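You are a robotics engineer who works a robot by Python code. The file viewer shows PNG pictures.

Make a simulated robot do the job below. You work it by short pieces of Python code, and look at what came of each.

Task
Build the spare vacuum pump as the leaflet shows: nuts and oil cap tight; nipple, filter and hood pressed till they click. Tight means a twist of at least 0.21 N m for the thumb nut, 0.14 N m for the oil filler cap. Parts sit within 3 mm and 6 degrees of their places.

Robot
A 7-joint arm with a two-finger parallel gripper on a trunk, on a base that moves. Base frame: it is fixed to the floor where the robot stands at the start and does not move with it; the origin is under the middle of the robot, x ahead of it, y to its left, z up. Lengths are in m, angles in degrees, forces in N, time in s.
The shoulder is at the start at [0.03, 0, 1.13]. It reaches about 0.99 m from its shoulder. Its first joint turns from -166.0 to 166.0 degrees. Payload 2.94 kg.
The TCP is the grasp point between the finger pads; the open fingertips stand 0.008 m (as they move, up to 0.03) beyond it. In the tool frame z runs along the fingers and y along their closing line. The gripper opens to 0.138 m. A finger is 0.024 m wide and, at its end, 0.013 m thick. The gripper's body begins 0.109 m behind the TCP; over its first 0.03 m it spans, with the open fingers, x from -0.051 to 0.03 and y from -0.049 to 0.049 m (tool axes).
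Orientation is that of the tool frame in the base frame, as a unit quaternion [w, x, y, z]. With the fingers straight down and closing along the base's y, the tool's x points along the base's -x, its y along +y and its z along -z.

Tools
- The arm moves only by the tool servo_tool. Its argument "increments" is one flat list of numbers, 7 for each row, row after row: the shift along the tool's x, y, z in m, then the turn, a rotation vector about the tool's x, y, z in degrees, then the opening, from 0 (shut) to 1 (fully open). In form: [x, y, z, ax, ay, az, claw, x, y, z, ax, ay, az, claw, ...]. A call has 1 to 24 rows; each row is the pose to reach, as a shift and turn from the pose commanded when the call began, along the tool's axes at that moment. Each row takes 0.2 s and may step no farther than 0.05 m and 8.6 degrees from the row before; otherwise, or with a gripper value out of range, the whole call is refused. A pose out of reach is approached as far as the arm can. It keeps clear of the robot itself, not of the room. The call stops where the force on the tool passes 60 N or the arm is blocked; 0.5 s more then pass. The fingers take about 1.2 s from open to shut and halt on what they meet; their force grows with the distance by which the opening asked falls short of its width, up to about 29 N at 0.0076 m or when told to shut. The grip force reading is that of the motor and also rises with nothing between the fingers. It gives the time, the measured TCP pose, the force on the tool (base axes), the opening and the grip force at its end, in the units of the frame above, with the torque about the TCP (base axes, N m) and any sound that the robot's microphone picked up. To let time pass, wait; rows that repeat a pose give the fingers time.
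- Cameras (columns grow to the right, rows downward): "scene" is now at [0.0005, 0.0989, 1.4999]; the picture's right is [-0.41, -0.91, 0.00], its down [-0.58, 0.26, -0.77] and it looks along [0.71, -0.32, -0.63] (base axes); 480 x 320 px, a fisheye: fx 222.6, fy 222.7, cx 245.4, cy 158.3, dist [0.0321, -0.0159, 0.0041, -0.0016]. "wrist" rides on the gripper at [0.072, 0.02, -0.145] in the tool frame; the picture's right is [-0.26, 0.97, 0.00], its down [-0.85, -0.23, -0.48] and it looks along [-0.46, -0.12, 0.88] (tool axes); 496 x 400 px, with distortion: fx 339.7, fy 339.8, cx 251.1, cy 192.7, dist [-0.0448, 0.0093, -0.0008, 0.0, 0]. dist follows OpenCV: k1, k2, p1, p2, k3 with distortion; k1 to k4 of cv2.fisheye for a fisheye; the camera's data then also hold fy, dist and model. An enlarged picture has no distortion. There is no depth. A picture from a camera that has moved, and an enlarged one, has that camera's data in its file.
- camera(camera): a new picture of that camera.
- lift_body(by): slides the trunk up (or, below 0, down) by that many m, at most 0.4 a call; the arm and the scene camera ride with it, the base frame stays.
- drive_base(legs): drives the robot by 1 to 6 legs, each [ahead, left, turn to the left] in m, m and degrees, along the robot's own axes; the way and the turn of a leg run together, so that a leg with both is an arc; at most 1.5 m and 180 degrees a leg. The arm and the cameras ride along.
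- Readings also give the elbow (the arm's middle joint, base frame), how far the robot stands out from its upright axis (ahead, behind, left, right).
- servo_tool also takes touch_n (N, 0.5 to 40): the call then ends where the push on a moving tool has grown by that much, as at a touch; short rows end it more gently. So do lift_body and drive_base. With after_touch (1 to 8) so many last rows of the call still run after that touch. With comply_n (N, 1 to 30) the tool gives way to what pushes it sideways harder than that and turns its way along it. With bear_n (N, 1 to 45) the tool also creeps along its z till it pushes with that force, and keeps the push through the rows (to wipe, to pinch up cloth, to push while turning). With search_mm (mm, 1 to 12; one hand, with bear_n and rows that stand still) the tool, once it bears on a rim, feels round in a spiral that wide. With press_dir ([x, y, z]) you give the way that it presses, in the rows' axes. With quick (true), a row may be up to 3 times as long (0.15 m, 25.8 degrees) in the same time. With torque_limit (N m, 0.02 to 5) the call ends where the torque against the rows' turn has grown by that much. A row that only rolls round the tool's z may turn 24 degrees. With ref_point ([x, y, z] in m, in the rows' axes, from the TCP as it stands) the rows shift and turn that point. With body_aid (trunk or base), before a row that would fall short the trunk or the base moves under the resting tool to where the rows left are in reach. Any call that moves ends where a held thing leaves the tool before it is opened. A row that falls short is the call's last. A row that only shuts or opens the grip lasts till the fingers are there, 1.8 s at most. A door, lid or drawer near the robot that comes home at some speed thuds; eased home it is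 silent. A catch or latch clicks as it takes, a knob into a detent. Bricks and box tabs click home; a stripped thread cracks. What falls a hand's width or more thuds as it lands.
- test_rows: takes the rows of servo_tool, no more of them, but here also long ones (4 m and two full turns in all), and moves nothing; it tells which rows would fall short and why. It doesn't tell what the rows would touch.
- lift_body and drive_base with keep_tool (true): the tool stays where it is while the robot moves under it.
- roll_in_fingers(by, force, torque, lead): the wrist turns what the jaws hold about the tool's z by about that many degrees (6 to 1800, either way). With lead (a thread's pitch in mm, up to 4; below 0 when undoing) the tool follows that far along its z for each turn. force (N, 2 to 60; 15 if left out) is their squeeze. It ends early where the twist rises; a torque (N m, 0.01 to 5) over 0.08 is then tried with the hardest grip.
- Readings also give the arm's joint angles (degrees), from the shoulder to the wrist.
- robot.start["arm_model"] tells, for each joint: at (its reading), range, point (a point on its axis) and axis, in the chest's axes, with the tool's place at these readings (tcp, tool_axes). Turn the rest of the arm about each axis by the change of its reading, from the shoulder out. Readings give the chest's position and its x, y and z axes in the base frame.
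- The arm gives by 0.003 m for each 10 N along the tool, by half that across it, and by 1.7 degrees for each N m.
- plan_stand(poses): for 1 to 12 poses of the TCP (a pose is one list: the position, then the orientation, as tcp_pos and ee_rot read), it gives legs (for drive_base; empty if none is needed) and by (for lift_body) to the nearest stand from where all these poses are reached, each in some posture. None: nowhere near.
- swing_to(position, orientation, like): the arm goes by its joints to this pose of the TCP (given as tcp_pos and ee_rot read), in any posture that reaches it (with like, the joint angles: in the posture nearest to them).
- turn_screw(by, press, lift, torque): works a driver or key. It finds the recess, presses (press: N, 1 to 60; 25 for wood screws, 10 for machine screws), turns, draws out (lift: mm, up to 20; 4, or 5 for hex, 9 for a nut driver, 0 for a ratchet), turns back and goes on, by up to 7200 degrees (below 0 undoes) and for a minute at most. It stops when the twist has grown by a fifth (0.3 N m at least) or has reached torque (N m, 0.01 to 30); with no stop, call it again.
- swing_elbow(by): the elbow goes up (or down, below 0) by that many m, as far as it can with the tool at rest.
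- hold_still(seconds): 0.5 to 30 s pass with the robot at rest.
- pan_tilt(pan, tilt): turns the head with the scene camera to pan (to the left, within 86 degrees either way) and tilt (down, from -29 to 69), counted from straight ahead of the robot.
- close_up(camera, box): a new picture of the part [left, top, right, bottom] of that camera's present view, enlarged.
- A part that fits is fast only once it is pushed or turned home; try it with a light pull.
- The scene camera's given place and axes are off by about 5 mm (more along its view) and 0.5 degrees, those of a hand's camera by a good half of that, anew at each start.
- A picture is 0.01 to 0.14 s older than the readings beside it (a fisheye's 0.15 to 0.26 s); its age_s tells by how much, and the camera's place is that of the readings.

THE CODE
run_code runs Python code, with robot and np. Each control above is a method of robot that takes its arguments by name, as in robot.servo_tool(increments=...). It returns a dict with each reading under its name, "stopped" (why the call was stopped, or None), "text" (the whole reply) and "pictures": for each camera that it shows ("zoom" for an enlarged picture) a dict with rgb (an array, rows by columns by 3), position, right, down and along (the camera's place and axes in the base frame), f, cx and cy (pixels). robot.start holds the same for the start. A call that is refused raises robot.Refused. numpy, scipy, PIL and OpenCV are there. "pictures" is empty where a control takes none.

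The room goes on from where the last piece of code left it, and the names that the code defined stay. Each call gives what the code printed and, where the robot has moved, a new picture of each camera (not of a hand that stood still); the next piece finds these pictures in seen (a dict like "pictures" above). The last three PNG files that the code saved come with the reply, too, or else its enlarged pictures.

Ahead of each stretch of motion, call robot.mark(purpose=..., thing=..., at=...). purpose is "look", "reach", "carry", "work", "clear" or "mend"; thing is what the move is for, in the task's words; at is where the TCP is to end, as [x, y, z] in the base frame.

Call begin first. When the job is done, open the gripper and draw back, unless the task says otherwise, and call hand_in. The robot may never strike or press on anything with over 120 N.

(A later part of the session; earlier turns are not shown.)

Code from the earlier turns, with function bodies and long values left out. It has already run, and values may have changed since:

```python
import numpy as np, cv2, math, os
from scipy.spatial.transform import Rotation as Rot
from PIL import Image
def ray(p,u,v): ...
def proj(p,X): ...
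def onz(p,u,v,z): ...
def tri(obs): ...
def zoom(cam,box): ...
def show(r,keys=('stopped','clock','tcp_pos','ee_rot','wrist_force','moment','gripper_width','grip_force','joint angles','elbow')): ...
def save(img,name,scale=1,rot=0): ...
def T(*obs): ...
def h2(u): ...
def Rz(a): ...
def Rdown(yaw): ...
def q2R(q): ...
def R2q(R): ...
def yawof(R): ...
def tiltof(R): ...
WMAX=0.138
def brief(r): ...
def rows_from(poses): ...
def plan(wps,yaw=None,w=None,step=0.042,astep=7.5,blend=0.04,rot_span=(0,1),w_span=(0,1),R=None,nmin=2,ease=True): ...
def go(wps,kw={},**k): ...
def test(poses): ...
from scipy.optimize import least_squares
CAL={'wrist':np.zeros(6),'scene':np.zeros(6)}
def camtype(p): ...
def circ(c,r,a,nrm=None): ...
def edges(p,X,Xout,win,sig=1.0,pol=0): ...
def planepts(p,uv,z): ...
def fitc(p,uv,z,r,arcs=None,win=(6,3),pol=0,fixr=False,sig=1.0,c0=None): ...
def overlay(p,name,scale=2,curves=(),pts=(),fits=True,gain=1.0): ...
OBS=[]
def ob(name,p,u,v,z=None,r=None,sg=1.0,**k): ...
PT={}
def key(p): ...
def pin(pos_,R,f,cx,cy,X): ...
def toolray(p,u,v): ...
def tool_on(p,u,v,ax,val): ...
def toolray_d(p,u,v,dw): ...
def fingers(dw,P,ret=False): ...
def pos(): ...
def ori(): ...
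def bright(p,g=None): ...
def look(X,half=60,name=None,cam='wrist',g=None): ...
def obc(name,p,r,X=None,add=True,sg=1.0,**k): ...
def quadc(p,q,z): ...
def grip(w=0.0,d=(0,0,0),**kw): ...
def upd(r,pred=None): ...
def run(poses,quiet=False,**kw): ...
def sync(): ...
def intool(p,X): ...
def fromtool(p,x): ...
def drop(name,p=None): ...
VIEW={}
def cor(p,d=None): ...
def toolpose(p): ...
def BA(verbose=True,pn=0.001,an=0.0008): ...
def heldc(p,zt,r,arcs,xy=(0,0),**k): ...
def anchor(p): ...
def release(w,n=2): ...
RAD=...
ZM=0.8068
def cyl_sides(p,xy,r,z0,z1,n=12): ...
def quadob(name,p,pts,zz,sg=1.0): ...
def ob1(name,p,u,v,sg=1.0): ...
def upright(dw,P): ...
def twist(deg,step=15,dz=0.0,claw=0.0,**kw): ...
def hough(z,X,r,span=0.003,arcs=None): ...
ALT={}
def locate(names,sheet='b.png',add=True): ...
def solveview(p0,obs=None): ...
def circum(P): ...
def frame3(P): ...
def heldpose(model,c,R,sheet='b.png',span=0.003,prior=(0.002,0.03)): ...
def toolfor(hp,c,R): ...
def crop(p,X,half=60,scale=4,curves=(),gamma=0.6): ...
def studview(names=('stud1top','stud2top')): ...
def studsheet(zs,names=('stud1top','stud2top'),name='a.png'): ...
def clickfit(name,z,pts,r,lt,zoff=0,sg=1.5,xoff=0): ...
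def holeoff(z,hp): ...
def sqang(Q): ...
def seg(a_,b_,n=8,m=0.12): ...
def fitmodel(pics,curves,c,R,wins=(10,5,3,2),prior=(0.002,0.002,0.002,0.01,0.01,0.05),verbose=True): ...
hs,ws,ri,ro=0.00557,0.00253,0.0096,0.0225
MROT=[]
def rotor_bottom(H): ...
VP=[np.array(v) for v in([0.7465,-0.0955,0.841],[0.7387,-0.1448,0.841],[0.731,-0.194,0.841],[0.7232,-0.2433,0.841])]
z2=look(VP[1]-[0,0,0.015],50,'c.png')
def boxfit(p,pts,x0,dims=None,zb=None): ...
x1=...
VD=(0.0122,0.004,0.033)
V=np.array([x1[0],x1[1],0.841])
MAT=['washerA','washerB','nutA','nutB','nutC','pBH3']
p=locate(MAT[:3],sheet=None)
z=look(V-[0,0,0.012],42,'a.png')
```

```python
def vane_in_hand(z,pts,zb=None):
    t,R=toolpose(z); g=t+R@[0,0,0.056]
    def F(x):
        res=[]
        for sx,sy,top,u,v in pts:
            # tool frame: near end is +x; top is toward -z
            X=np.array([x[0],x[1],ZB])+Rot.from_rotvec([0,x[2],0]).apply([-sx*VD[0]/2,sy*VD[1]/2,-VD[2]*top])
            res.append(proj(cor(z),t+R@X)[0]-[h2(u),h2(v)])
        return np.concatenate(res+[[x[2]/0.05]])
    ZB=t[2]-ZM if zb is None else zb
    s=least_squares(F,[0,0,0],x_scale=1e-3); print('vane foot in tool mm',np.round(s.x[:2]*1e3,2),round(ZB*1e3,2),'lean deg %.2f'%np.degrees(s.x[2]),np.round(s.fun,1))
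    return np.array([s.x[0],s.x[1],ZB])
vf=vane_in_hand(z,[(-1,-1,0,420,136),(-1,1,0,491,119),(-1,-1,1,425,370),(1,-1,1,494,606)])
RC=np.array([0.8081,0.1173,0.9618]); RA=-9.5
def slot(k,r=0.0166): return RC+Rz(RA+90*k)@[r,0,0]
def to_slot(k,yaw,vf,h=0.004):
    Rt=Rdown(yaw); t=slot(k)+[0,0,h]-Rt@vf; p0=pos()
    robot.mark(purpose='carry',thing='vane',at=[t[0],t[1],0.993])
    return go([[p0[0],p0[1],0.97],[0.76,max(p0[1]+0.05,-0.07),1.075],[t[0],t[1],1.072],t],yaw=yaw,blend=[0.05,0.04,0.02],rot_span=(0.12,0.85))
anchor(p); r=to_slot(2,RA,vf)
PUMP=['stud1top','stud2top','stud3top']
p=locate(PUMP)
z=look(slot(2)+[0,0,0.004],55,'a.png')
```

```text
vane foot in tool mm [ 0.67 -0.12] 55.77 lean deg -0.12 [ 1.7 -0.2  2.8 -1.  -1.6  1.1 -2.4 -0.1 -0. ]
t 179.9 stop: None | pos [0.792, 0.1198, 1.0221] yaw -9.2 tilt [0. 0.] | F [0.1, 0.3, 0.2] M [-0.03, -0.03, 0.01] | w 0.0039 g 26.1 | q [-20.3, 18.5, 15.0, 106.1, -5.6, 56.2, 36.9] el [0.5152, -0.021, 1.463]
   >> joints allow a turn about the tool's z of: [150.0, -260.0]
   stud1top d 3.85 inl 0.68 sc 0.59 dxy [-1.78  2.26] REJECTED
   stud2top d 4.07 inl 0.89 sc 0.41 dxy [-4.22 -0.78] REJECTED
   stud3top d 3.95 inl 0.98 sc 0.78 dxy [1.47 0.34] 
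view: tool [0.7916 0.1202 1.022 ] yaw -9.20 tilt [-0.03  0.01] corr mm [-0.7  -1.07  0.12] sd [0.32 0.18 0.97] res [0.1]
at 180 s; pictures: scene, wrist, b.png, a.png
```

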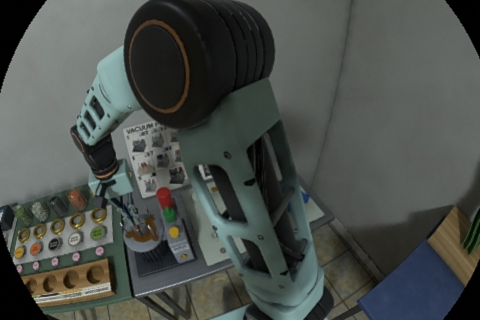

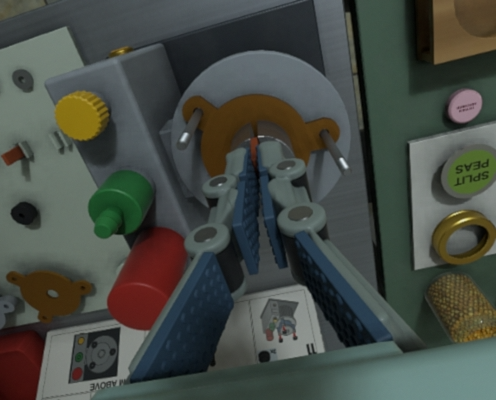

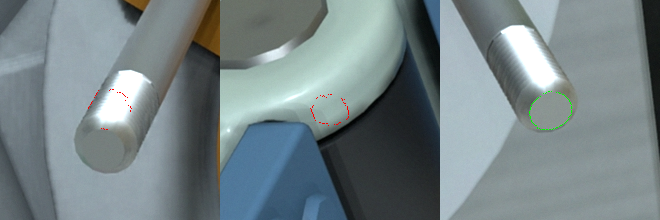

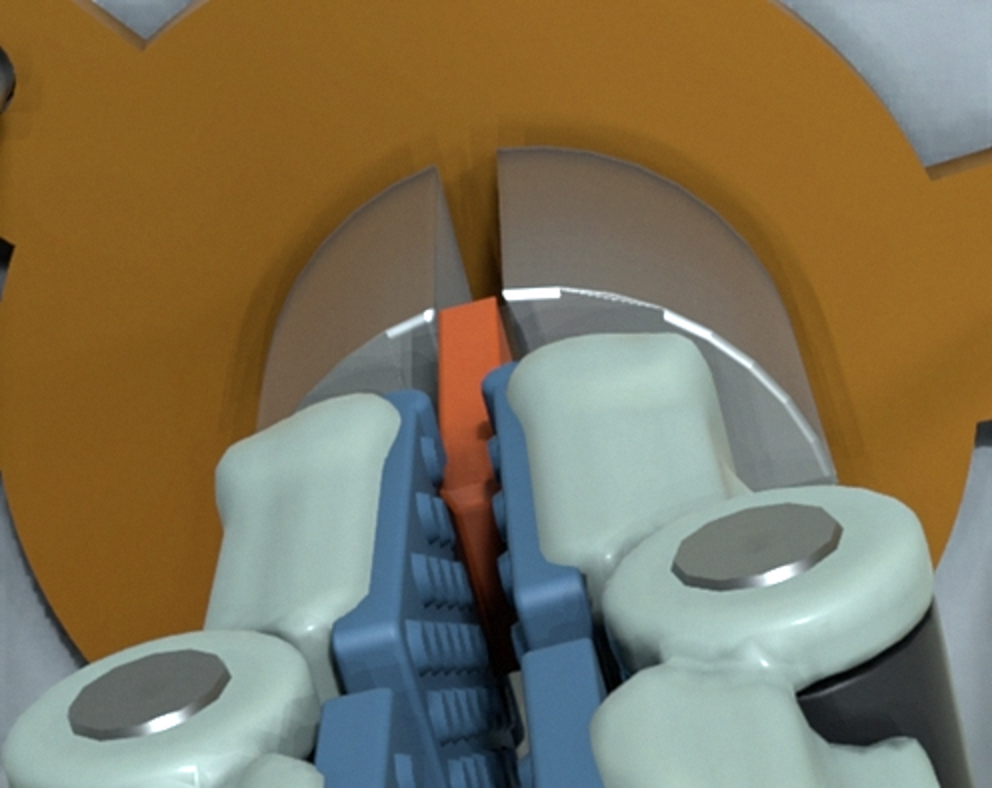

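```python
def locate(names,sheet='b.png',add=True,verbose=False):
    p0=sync(); Z={}
    for n in names:
        pn,r=ALT.get(n,(n,RAD.get(n)))
        u,v=proj(cor(p0),PT[pn])[0]
        if 8<u<488 and 8<v<392: Z[n]=(pn,r,look(PT[pn],max(42,int(r*340/np.linalg.norm(PT[pn]-p0['position'])*1.3+12))))
    OBS[:]=[o for o in OBS if not(key(o['p'])==key(p0) and o['n'] in [q[0] for q in Z.values()])]
    base=[o for o in OBS if key(o['p'])==key(p0) and o['n'] in PT]
    def attempt(n,span):
        pn,r,z=Z[n]; c,sc=hough(z,PT[pn],r,span)
        try: f=fitc(z,None,PT[pn][2],r,c0=c,win=(2.5,2))
        except Exception: return None
        good=abs(f['r']/r-1)<0.04 and f['inl']>0.82 and sc>(0.55 if span>0.002 else 0.4)
        if verbose: print('  ',n,'d %.2f inl %.2f sc %.2f'%(f['r']*2e3,f['inl'],sc),'dxy',np.round((f['c']-PT[pn])[:2]*1e3,2),'' if good else 'REJECTED')
        return dict(n=pn,p=z,uv=f['uv'],sg=1.0,E=f['E']) if good else None
    def solve(d):
        while d:
            ks=list(d); res=solveview(p0,[d[k] for k in ks]+base,quiet=True)[:len(ks)]
            if res.max()>5 and len(ks)>2: d.pop(ks[int(res.argmax())])
            else: break
    got={n:o for n in Z for o in [attempt(n,0.0035)] if o}; solve(got)
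    for n in Z:
        if n not in got:
            o=attempt(n,0.0008)
            if o: got[n]=o
    solve(got); print('  marks',list(got)); solveview(p0,list(got.values())+base)
    tiles=[]
    for o in got.values():
        im=bright(o['p']).copy()
        for e in o['E']: cv2.circle(im,(int(round(e[0])),int(round(e[1]))),0,(0,255,0),-1)
        cu,cv=np.round(o['uv']).astype(int); im=np.pad(im,((110,110),(110,110),(0,0))); tiles.append(im[np.clip(cv,0,390):,np.clip(cu,0,490):][:220,:220])
    if tiles: Image.fromarray(np.hstack(tiles) if sheet else np.hstack(tiles)[::2,::2]).save(sheet or 's.png')
    if add: OBS.extend(got.values())
    return p0
def solveview(p0,obs=None,quiet=False):
    if obs is None: obs=[o for o in OBS if key(o['p'])==key(p0) and o['n'] in PT]
    def f(x):
        res=[x[:3]/0.001,x[3:]/0.0008]
        for o in obs: res.append((proj(cor(o['p'],CAL['wrist']+x),PT[o['n']])[0]-o['uv'])/o['p']['f']*1500/(0.5*o['sg']))
        return np.concatenate(res)
    s=least_squares(f,np.zeros(6),loss='soft_l1',f_scale=2,x_scale=1e-3); VIEW[key(p0)]=s.x
    C=np.sqrt(np.diag(np.linalg.inv(s.jac.T@s.jac))); res=np.linalg.norm(s.fun[6:].reshape(-1,2),axis=1)
    t,R=toolpose(p0)
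    if not quiet: print('view: tool',t,'yaw %.2f'%yawof(R),'tilt',np.round(tiltof(R),2),'corr mm',np.round(s.x[:3]*1e3,2),'sd',np.round(C[:3]*1e3,2),'res',np.round(res,1))
    return res
PUMP=['stud1top','stud2top','stud3top','washerA','nutA','pBH1','pBH3']
p=locate(PUMP)
def vane_off(p,k,vf):
    d=Rz(-(RA+90*k))@(fromtool(p,vf)-slot(k)); print('vane foot - slot (out, across, up) mm',np.round(d*1e3,2)); return fromtool(p,vf)-slot(k)
d=vane_off(p,2,vf)
def rotor_curves(): return [M@Rz(RA).T+RC for M in MROT+[circ([0,0,-0.035],ro,np.linspace(a0+8,a0+82,12)) for a0 in(0,90,180,270)]]
def vane_curve(p,vf):
    return np.array([fromtool(p,vf+[sx*VD[0]/2,sy*VD[1]/2,0]) for sx,sy in[(1,1),(1,-1),(-1,-1),(-1,1),(1,1)]])
overlay(z,'a.png',gain=1.4,curves=rotor_curves()+[vane_curve(p,vf)])
```

```text
marks ['stud3top', 'washerA', 'nutA', 'pBH1', 'pBH3']
view: tool [0.7913 0.1201 1.0226] yaw -9.19 tilt [-0.06 -0.  ] corr mm [-0.82 -0.96 -0.43] sd [0.21 0.12 0.26] res [0.2 0.7 0.4 0.2 0.5]
vane foot - slot (out, across, up) mm [1.13 0.11 4.99]
at 180 s; pictures: b.png, a.png
```

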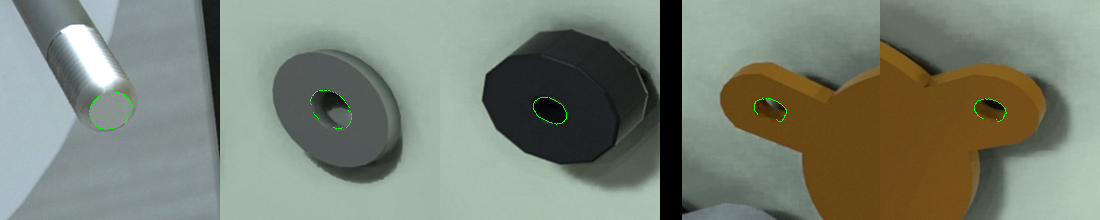

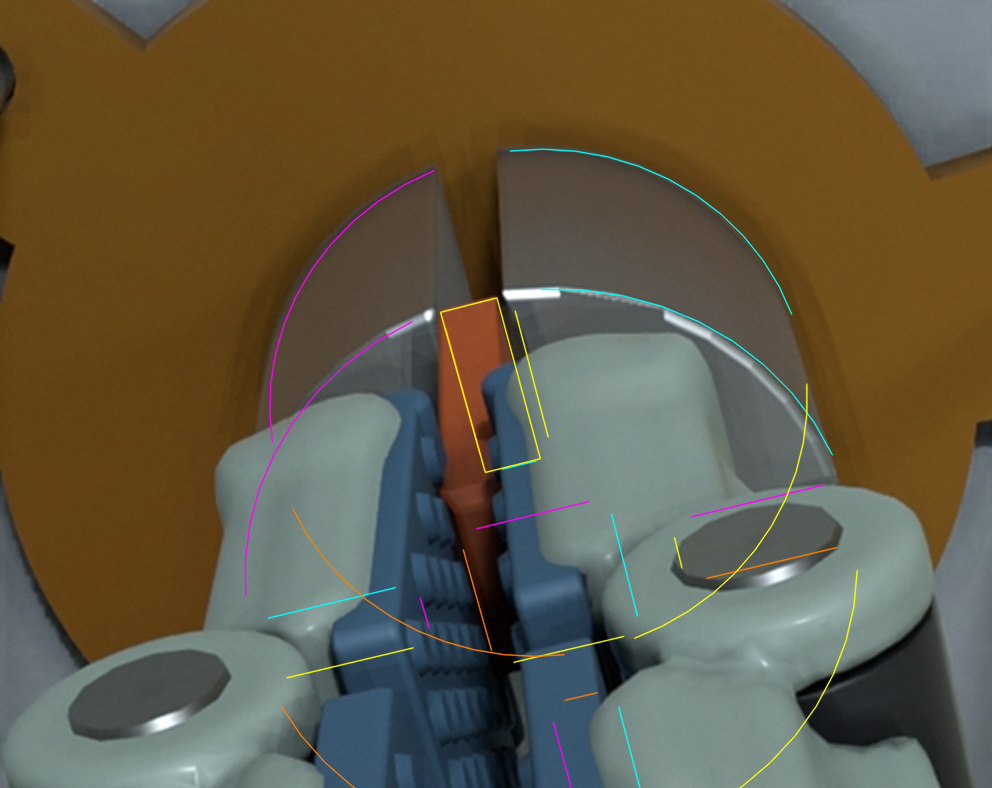

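```python
def rotor_near(k):
    """edges of the rotor seen from outside slot k"""
    xo=math.sqrt(ro**2-ws**2); Rk=Rz(90*k)
    M=[circ([0,0,-0.035],ro,np.linspace(9,55,10)),circ([0,0,-0.035],ro,np.linspace(-55,-9,10)),
       seg([xo,ws,-0.035],[xo,ws,0],12),seg([xo,-ws,-0.035],[xo,-ws,0],12),
       circ([0,0,0],ro,np.linspace(20,45,6)),circ([0,0,0],ro,np.linspace(-60,-20,8))]
    return [m@Rk.T for m in M]
h=fitmodel(z,rotor_near(2),RC,Rz(RA),prior=(0.002,0.002,0.0003,0.001,0.001,0.003),wins=(6,3,2))
print((h['c']-RC)*1e3)
overlay(z,'a.png',gain=1.4,curves=h['curves'])
```

```text
part at [0.8078 0.1169 0.9618] yaw -9.55 lean [ 0.34 -0.02] in tool mm [-16.8   -0.53  60.72] sd [0.1  0.06 0.3 ] [0.07 0.12 0.13] med res 0.22
[-0.3363 -0.3713  0.0209]
at 180 s; pictures: a.png
```

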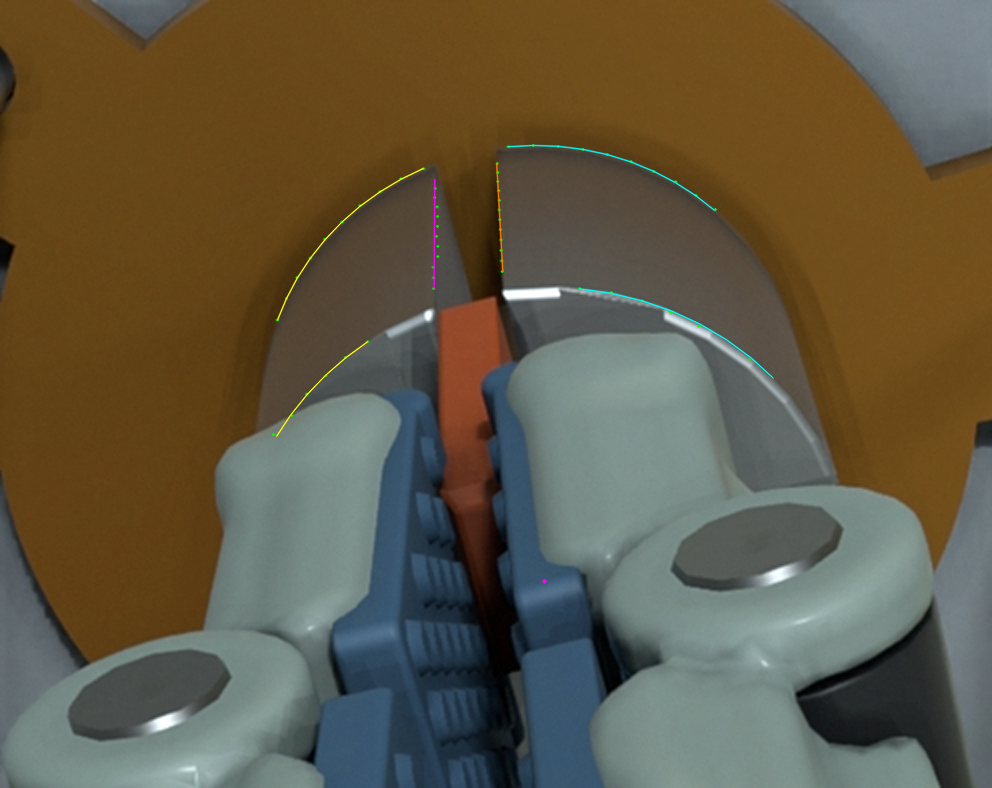

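```python
RC=np.array([0.8079,0.1169,0.9618]); d=vane_off(p,2,vf); anchor(p)
r=run([(pos()-d*[0.6,0.6,0]-[0,0,0.002],ori(),0),(pos()-d*[1,1,0]-[0,0,0.0035],ori(),0)])
def vane_check(k,vf,near=None,name='a.png'):
    p=locate(PUMP,sheet=None); z=look(slot(k)+[0,0,0.002],55)
    d=vane_off(p,k,vf)
    if near is not None:
        h=fitmodel(z,rotor_near(near),RC,Rz(RA),prior=(0.002,0.002,0.0003,0.001,0.001,0.003),wins=(6,3,2),verbose=False); print('rotor seen off by mm',np.round((h['c']-RC)*1e3,2))
    z['_fits']=[]; overlay(z,name,gain=1.4,curves=rotor_curves()+[vane_curve(p,vf)])
    return p,z,d
p,z,d=vane_check(2,vf,2)
```

```text
vane foot - slot (out, across, up) mm [ 1.   -0.32  4.99]
t 180.6 stop: None | pos [0.7927, 0.1193, 1.018] yaw -9.2 tilt [0.01 0.11] | F [0.4, 0.7, 0.2] M [0.01, 0.0, 0.0] | w 0.0039 g 26.0 | q [-20.3, 18.8, 15.0, 106.2, -5.7, 55.8, 36.8] el [0.5196, -0.0206, 1.4574]
   >> joints allow a turn about the tool's z of: [150.0, -260.0]
  marks ['stud3top', 'washerA', 'nutA', 'pBH1', 'pBH3']
view: tool [0.7922 0.1196 1.019 ] yaw -9.18 tilt [-0.07  0.  ] corr mm [ 0.21 -0.73  0.15] sd [0.22 0.13 0.26] res [0.4 0.9 0.3 0.6 0.2]
vane foot - slot (out, across, up) mm [0.11 0.06 1.46]
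rotor seen off by mm [-0.1   0.02  0.01]
at 181 s; pictures: scene, wrist, s.png, a.png
```

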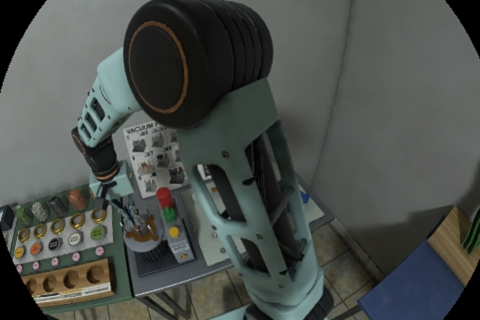

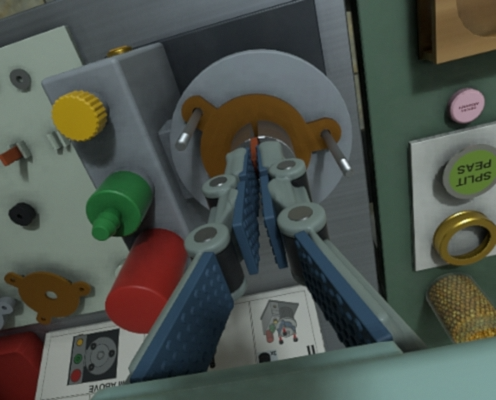

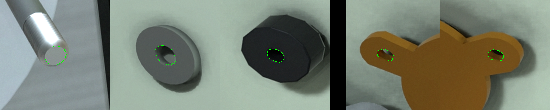

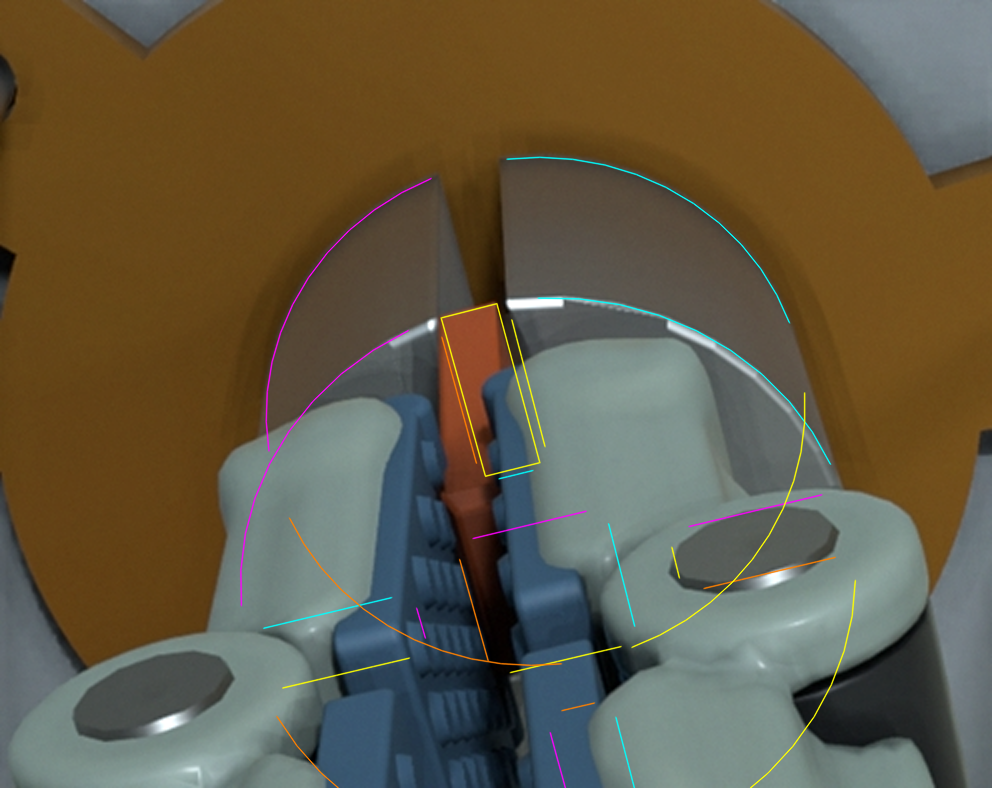

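```python
def vane_in(p,d,gain=1.0,touch=2.5):
    anchor(p); b=pos()-d*[gain,gain,0]; zend=RC[2]+0.0308
    zz=[b[2]-0.001,b[2]-0.003,b[2]-0.006]+list(np.arange(b[2]-0.0105,zend+0.002,-0.0045))+[zend]
    return run([([b[0],b[1],q],ori(),0) for q in zz],touch_n=touch)
r=vane_in(p,d,0)
p,z,d=vane_check(2,vf,2)
```

```text
t 182.6 stop: None | pos [0.7923, 0.1194, 0.9906] yaw -9.2 tilt [0. 0.] | F [-0.5, -0.9, 0.9] M [-0.01, -0.04, 0.0] | w 0.0039 g 26.4 | q [-20.7, 21.1, 14.6, 108.0, -6.5, 51.8, 37.5] el [0.5315, -0.0154, 1.4529]
   >> joints allow a turn about the tool's z of: [190.0, -250.0]
  marks ['stud3top', 'pBH3']
view: tool [0.7924 0.1199 0.9919] yaw -9.25 tilt [ 0.   -0.03] corr mm [-0.86  0.09  0.22] sd [0.24 0.14 0.36] res [0.1 0.1]
vane foot - slot (out, across, up) mm [ -0.22  -0.21 -25.71]
rotor seen off by mm [-0.12  0.12  0.04]
at 183 s; pictures: scene, wrist, s.png, a.png
```

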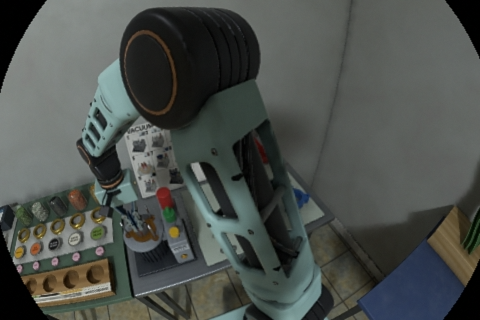

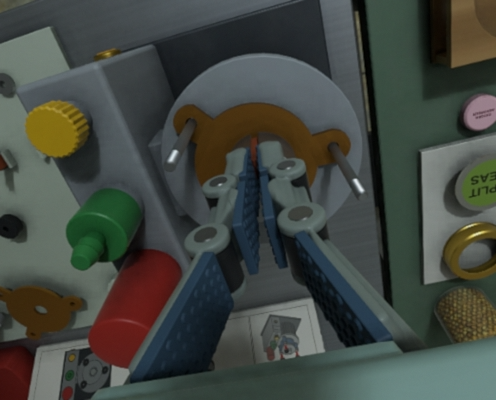

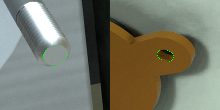

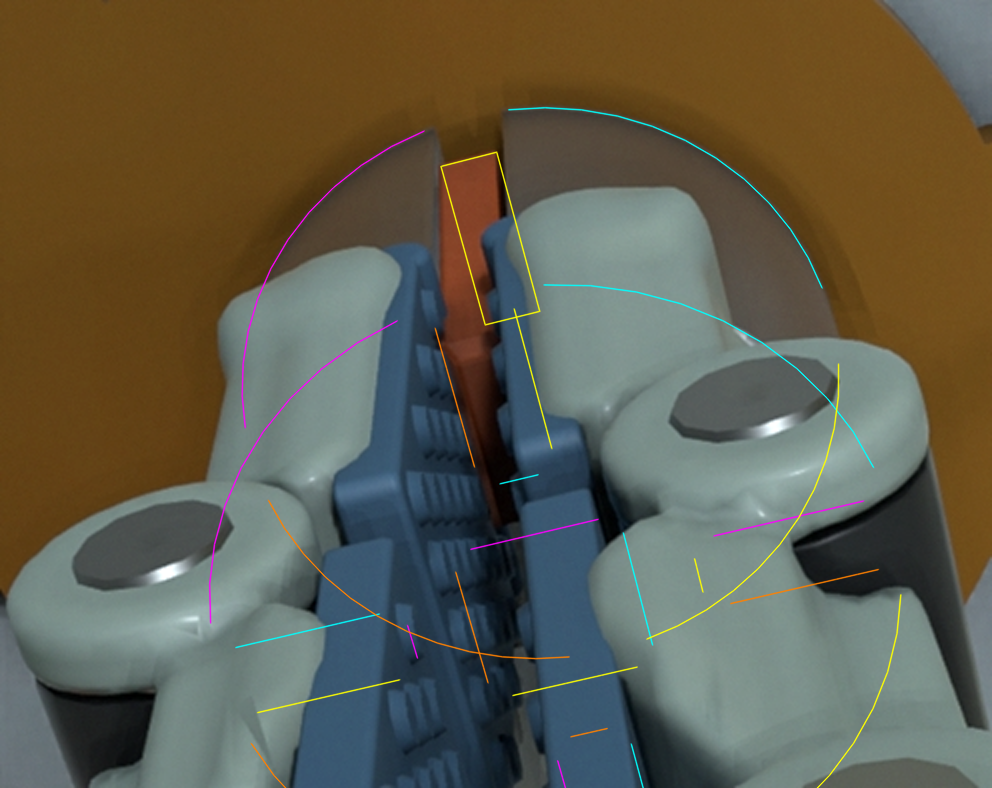

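```python
anchor(p)
robot.mark(purpose='clear',thing='vane',at=list(pos()+[0,0,0.05]))
r=grip(0.013)
z=look(slot(2)-[0,0,0.008],50,'a.png')
```

```text
t 183.2 stop: None | pos [0.7922, 0.1201, 0.9924] yaw -9.2 tilt [0.12 0.11] | F [0.0, 1.6, 2.7] M [0.01, -0.02, 0.0] | w 0.0128 g 0.1 | q [-20.7, 20.9, 14.6, 107.9, -6.4, 51.9, 37.5] el [0.5284, -0.0185, 1.4523]
   >> mean force: [-0.12, 0.5, 1.21]
   >> joints allow a turn about the tool's z of: [190.0, -250.0]
at 183 s; pictures: scene, wrist, a.png
```

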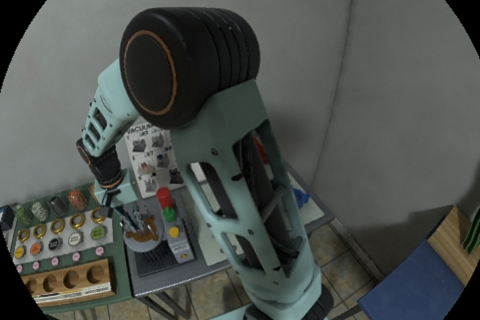

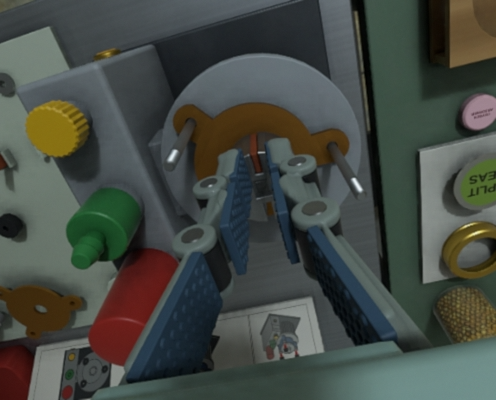

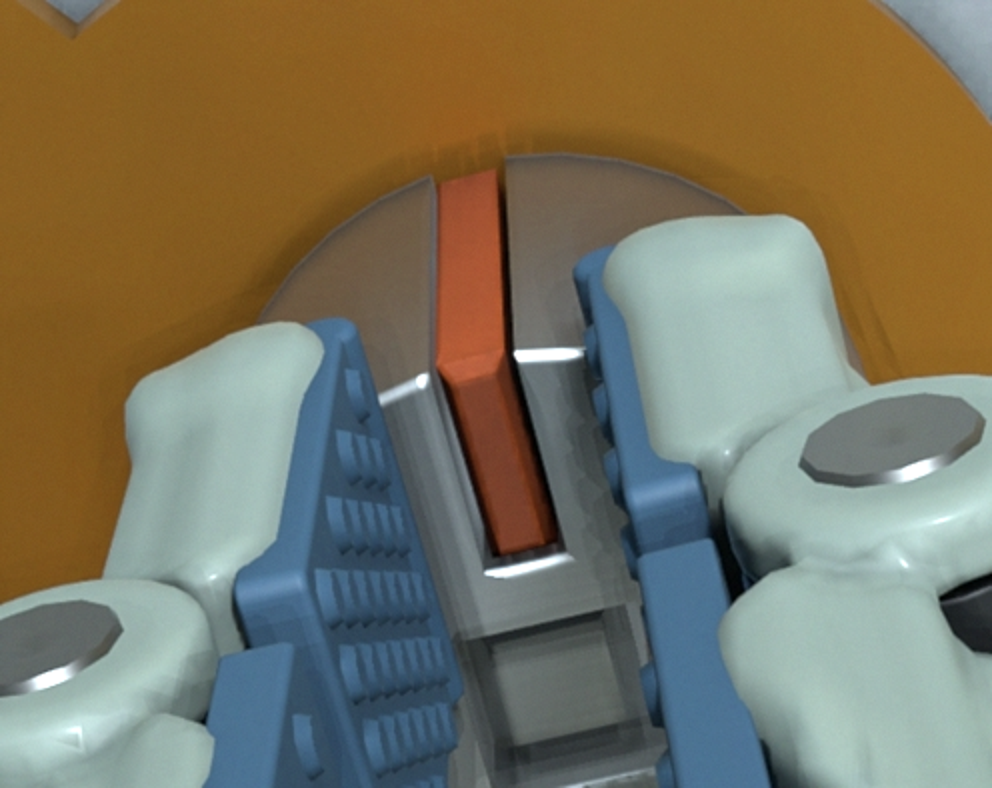

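```python
def to_vane(i):
    V=VP[i]; p0=pos()
    robot.mark(purpose='reach',thing='vane',at=[V[0],V[1],0.863])
    r=go([[p0[0],p0[1],1.06],[0.755,max(V[1]+0.01,-0.10),1.045],[V[0],V[1],0.93],[V[0],V[1],0.865]],yaw=-8.9,w=0.018,w_span=(0.1,0.5),rot_span=(0.1,0.8),blend=[0.02,0.05,0.025])
    p=locate(MAT,sheet=None); z=look(V-[0,0,0.012],42,'a.png'); return p,z
p,z=to_vane(1)
```

```text
t 186.3 stop: None | pos [0.7385, -0.1439, 0.8644] yaw -9.2 tilt [0. 0.] | F [0.8, -0.2, -0.4] M [0.0, -0.03, 0.01] | w 0.0169 g 0.1 | q [4.8, 26.3, 1.3, 127.7, -1.2, 26.2, -3.4] el [0.556, -0.1014, 1.4377]
   >> joints allow a turn about the tool's z of: [230.0, -230.0]
  marks ['washerA', 'washerB', 'nutB']
view: tool [ 0.7376 -0.1446  0.8659] yaw -9.17 tilt [-0.08 -0.  ] corr mm [-0.19 -1.01  0.82] sd [0.18 0.2  0.13] res [0.4 0.1 0.7]
at 186 s; pictures: scene, wrist, s.png, a.png
```

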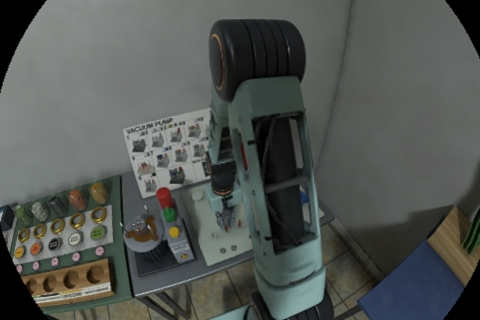

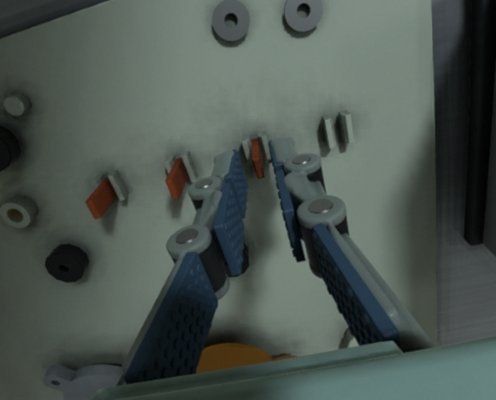

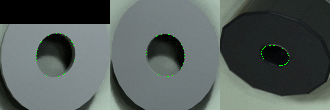

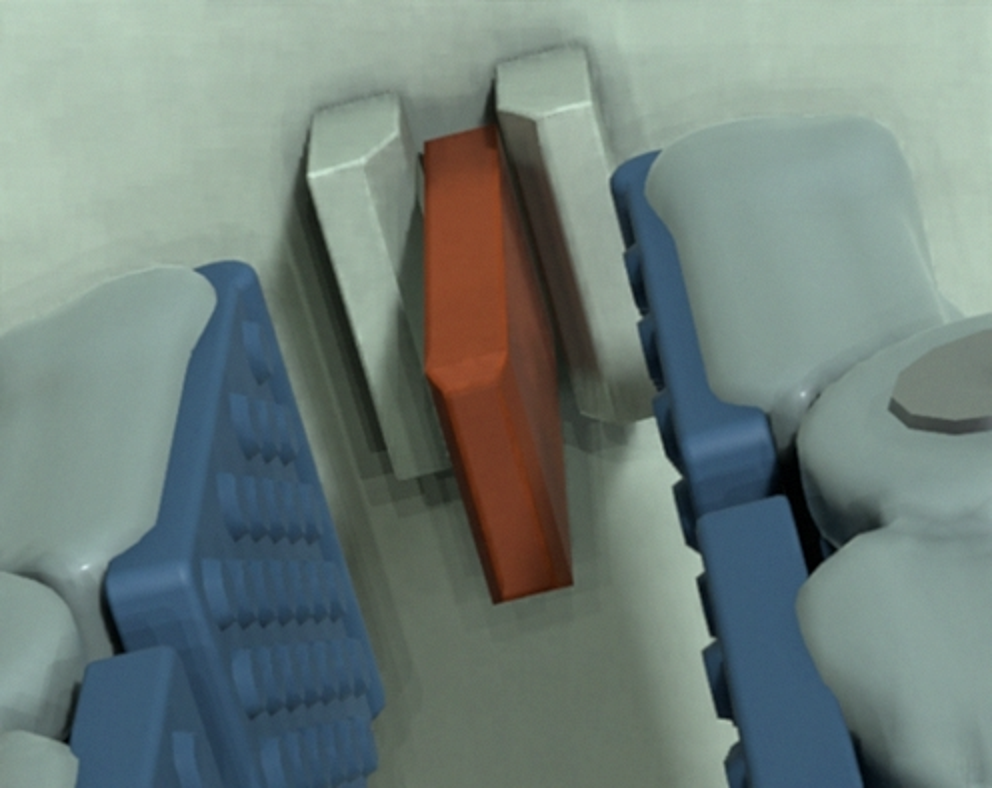

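```python
def grab_vane(p,z,pts,i):
    x=boxfit(z,pts,VP[i],dims=VD); V=np.array([x[0],x[1],0.841]); print(intool(p,V)*1e3)
    anchor(p); tg=np.array([V[0],V[1],0.863]); R=Rdown(-8.9)
    r=run([(tg,R,0.012/WMAX),(tg,R,0.008/WMAX),(tg,R,0.005/WMAX),(tg,R,0)])
    p=locate(MAT,sheet=None); z=look(V-[0,0,0.012],42,'a.png'); return p,z
p,z=grab_vane(p,z,[(-1,-1,1,426,372),(-1,1,1,507,351),(1,1,1,574,586),(1,-1,1,494,604),(-1,-1,0,424,142),(-1,1,0,495,125)],1)
```

```text
[ 738.5  -144.54   -8.61] [-0.5  1.5  0.5  1.3 -0.2 -1.5 -0.6 -0.5  0.3 -0.   0.6 -1. ]
[-0.88    0.2047 24.907 ]
t 187.8 stop: None | pos [0.7396, -0.1423, 0.8623] yaw -9.2 tilt [-0.11  0.01] | F [-0.4, 0.0, 0.0] M [-0.02, -0.04, -0.03] | w 0.0042 g 26.3 | q [4.7, 27.0, 1.2, 127.5, -1.2, 25.8, -3.4] el [0.5603, -0.1035, 1.4368]
   >> mean force: [-0.22, 0.19, -0.03]
   >> joints allow a turn about the tool's z of: [230.0, -230.0]
  marks ['washerA', 'washerB', 'nutB']
view: tool [ 0.7386 -0.1447  0.8621] yaw -9.16 tilt [-0.15 -0.02] corr mm [-0.38 -0.36  0.31] sd [0.16 0.19 0.12] res [0.1 0.  0.1]
at 188 s; pictures: scene, wrist, s.png, a.png
```

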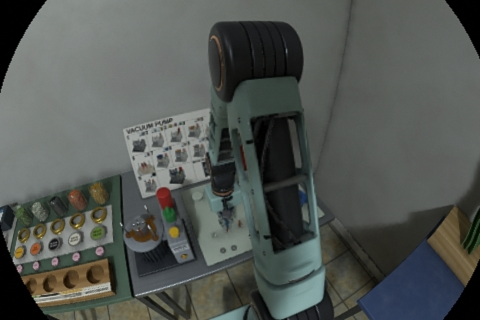

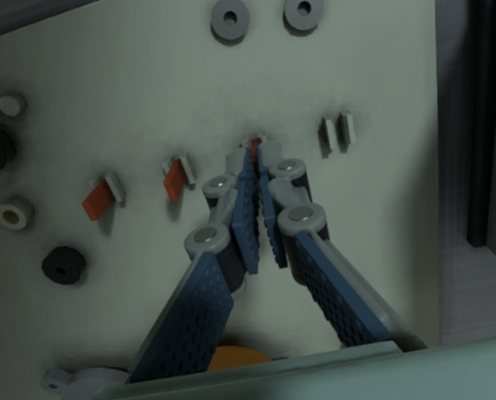

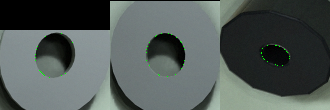

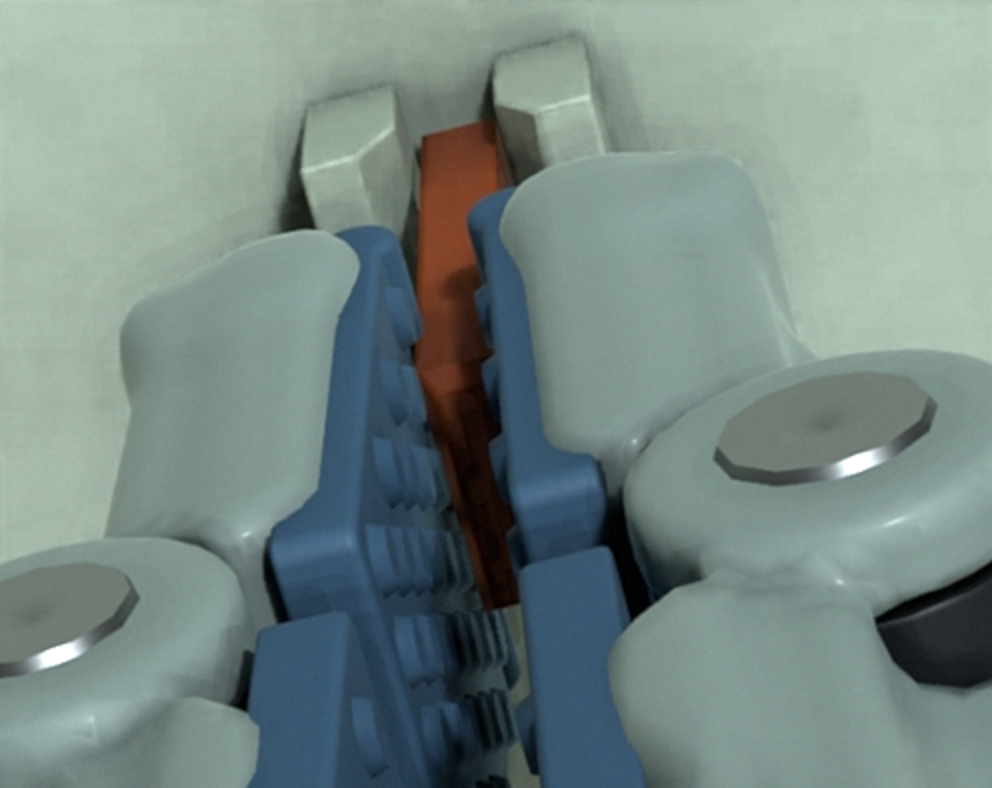

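```python
vf=vane_in_hand(z,[(-1,-1,0,422,138),(-1,1,0,495,121),(-1,-1,1,414,371),(1,-1,1,483,611)])
anchor(p); r=to_slot(0,RA,np.array([vf[0],0,vf[2]]))
p,z,d=vane_check(0,vf,2)
zv_=look(fromtool(p,[0,0,0.045]),42,'b.png')
```

```text
vane foot in tool mm [-0.16  0.07] 55.3 lean deg -0.68 [-1.3  0.9 -1.2  0.1  1.6  0.9  0.7 -1.9 -0.2]
t 191.1 stop: None | pos [0.8241, 0.1136, 1.0206] yaw -9.2 tilt [-0.01 -0.11] | F [0.1, 0.1, 0.8] M [0.02, 0.0, 0.0] | w 0.0042 g 26.4 | q [-19.7, 22.3, 13.8, 100.5, -6.3, 57.9, 35.1] el [0.5397, -0.0192, 1.4492]
   >> joints allow a turn about the tool's z of: [150.0, -250.0]
  marks ['stud3top', 'pBH3', 'stud1top']
view: tool [0.8239 0.1132 1.0205] yaw -9.33 tilt [ 0.14 -0.22] corr mm [ 1.09 -1.72  1.05] sd [0.13 0.13 0.15] res [0.6 0.8 1. ]
vane foot - slot (out, across, up) mm [ 0.09 -1.1   3.45]
numpy/_core/fromnumeric.py:3860: RuntimeWarning: Mean of empty slice.
  return _methods._mean(a, axis=axis, dtype=dtype,
numpy/_core/_methods.py:144: RuntimeWarning: invalid value encountered in scalar divide
  ret = ret.dtype.type(ret / rcount)
rotor seen off by mm [0. 0. 0.]
at 191 s; pictures: scene, wrist, s.png, a.png, b.png
```

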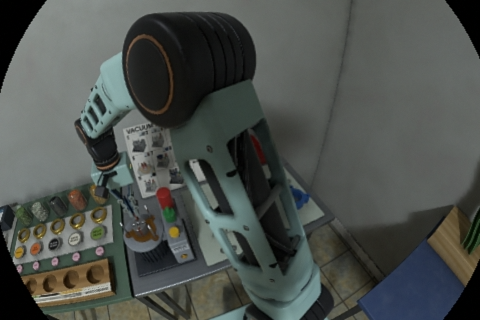

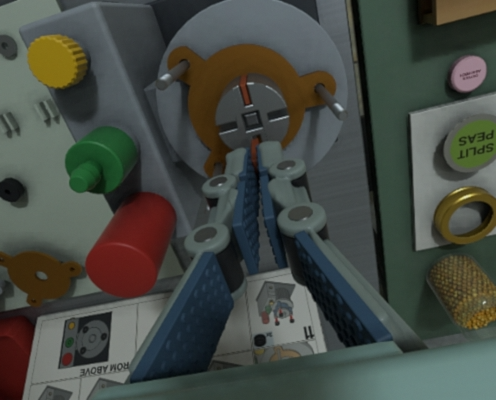

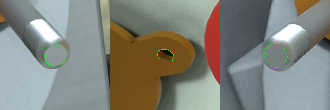

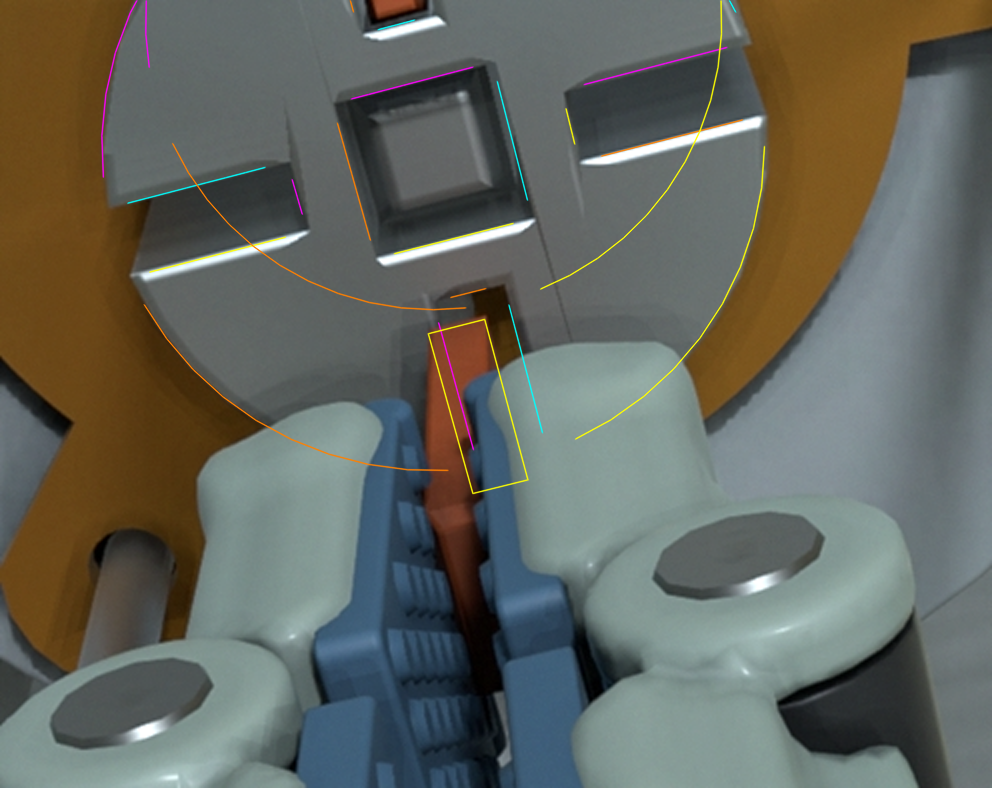

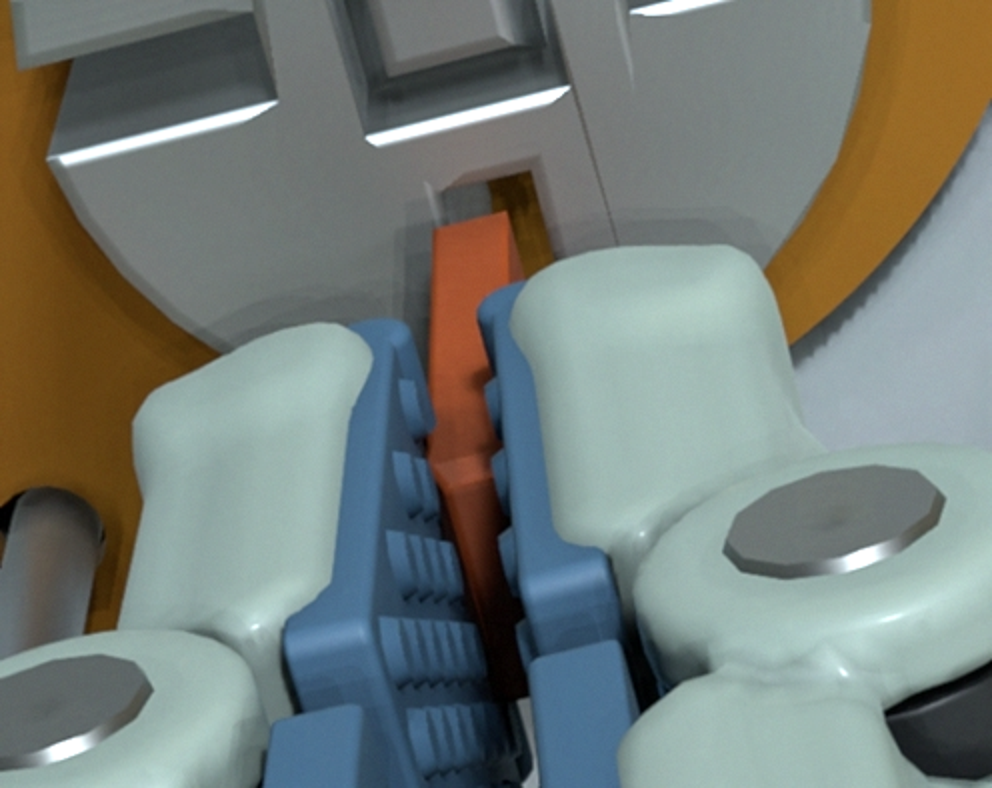

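```python
vf=vane_in_hand(zv_,[(-1,-1,0,434,229),(-1,1,0,507,211),(-1,-1,1,427,461)],zb=vf[2])
vf[1]+=0.0001
d=vane_off(p,0,vf); anchor(p)
r=run([(pos()-d*[0.6,0.6,0.3],ori(),0),(pos()-d+[0,0,0.0014],ori(),0)])
p,z,d=vane_check(0,vf)
```

```text
vane foot in tool mm [-0.    0.19] 55.3 lean deg -0.82 [-0.8  0.4 -0.8  0.   1.4 -0.4 -0.3]
vane foot - slot (out, across, up) mm [-0.07 -0.88  3.44]
t 191.8 stop: None | pos [0.8244, 0.1139, 1.0193] yaw -9.2 tilt [-0.01 -0.11] | F [-0.3, 0.0, 0.0] M [0.0, 0.03, -0.04] | w 0.0042 g 26.3 | q [-19.9, 22.6, 13.8, 100.3, -6.4, 57.8, 35.2] el [0.5392, -0.0224, 1.447]
   >> joints allow a turn about the tool's z of: [150.0, -250.0]
  marks ['stud3top', 'pBH3', 'stud1top', 'stud2top']
view: tool [0.8246 0.1142 1.0194] yaw -9.31 tilt [ 0.11 -0.24] corr mm [-0.26 -0.16  0.89] sd [0.12 0.14 0.16] res [1.4 0.6 1.8 2.2]
vane foot - slot (out, across, up) mm [0.49 0.13 2.3 ]
at 192 s; pictures: scene, wrist, s.png, a.png
```

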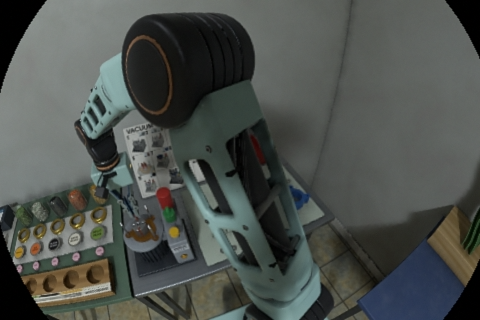

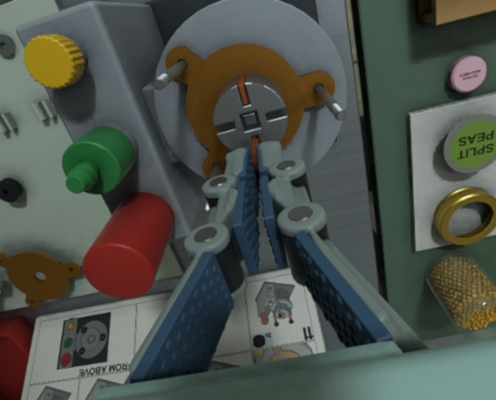

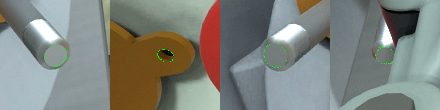

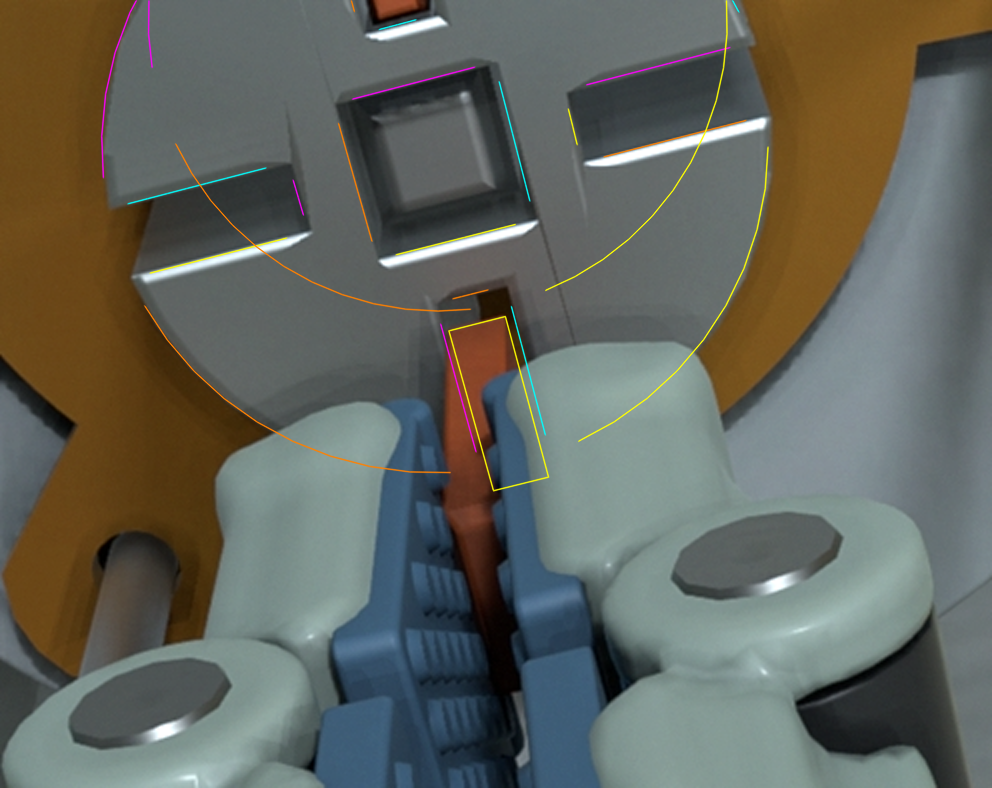

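```python
OBS[:]=[o for o in OBS if not(o['n']=='stud2top' and key(o['p'])==key(p))]
def vane_in(p,d,gain=1.0,touch=2.5):
    anchor(p); b=pos()-d*[gain,gain,0]; zend=RC[2]+0.0316
    zz=[b[2]-0.001,b[2]-0.003,b[2]-0.006]+list(np.arange(b[2]-0.0105,zend+0.002,-0.0045))+[zend]
    return run([([b[0],b[1],q],ori(),0) for q in zz],touch_n=touch)
def vane_finish(k,r):
    p,z,d=vane_check(k,vf)
    if d[2]<-0.022:
        anchor(p); robot.mark(purpose='clear',thing='vane',at=list(pos()+[0,0,0.05])); grip(0.013)
        look(slot(k)-[0,0,0.004],50,'a.png')
    return p,z,d
r=vane_in(p,d,0.6)
p,z,d=vane_finish(0,r)
```

```text
t 193.7 stop: None | pos [0.824, 0.1137, 0.9925] yaw -9.2 tilt [-0.01 -0.11] | F [0.2, -1.1, -0.2] M [0.0, -0.02, 0.04] | w 0.0042 g 26.6 | q [-20.3, 24.6, 13.4, 102.2, -7.0, 54.0, 35.8] el [0.5492, -0.0164, 1.4439]
   >> joints allow a turn about the tool's z of: [190.0, -250.0]
  marks ['stud3top', 'pBH3', 'stud1top']
view: tool [0.8242 0.1147 0.9925] yaw -9.31 tilt [ 0.09 -0.27] corr mm [ 0.15 -1.12  0.09] sd [0.09 0.12 0.1 ] res [0.9 1.1 1.3]
vane foot - slot (out, across, up) mm [  0.     0.53 -24.56]
t 194.3 stop: None | pos [0.8239, 0.1135, 0.993] yaw -9.2 tilt [-0.01 -0.11] | F [-0.3, -0.2, 0.6] M [0.01, 0.01, -0.02] | w 0.0128 g 0.0 | q [-20.2, 24.6, 13.4, 102.2, -7.0, 54.1, 35.8] el [0.5492, -0.0164, 1.4439]
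   >> mean force: [0.11, -0.12, 0.56]
   >> joints allow a turn about the tool's z of: [190.0, -250.0]
at 194 s; pictures: scene, wrist, s.png, a.png
```

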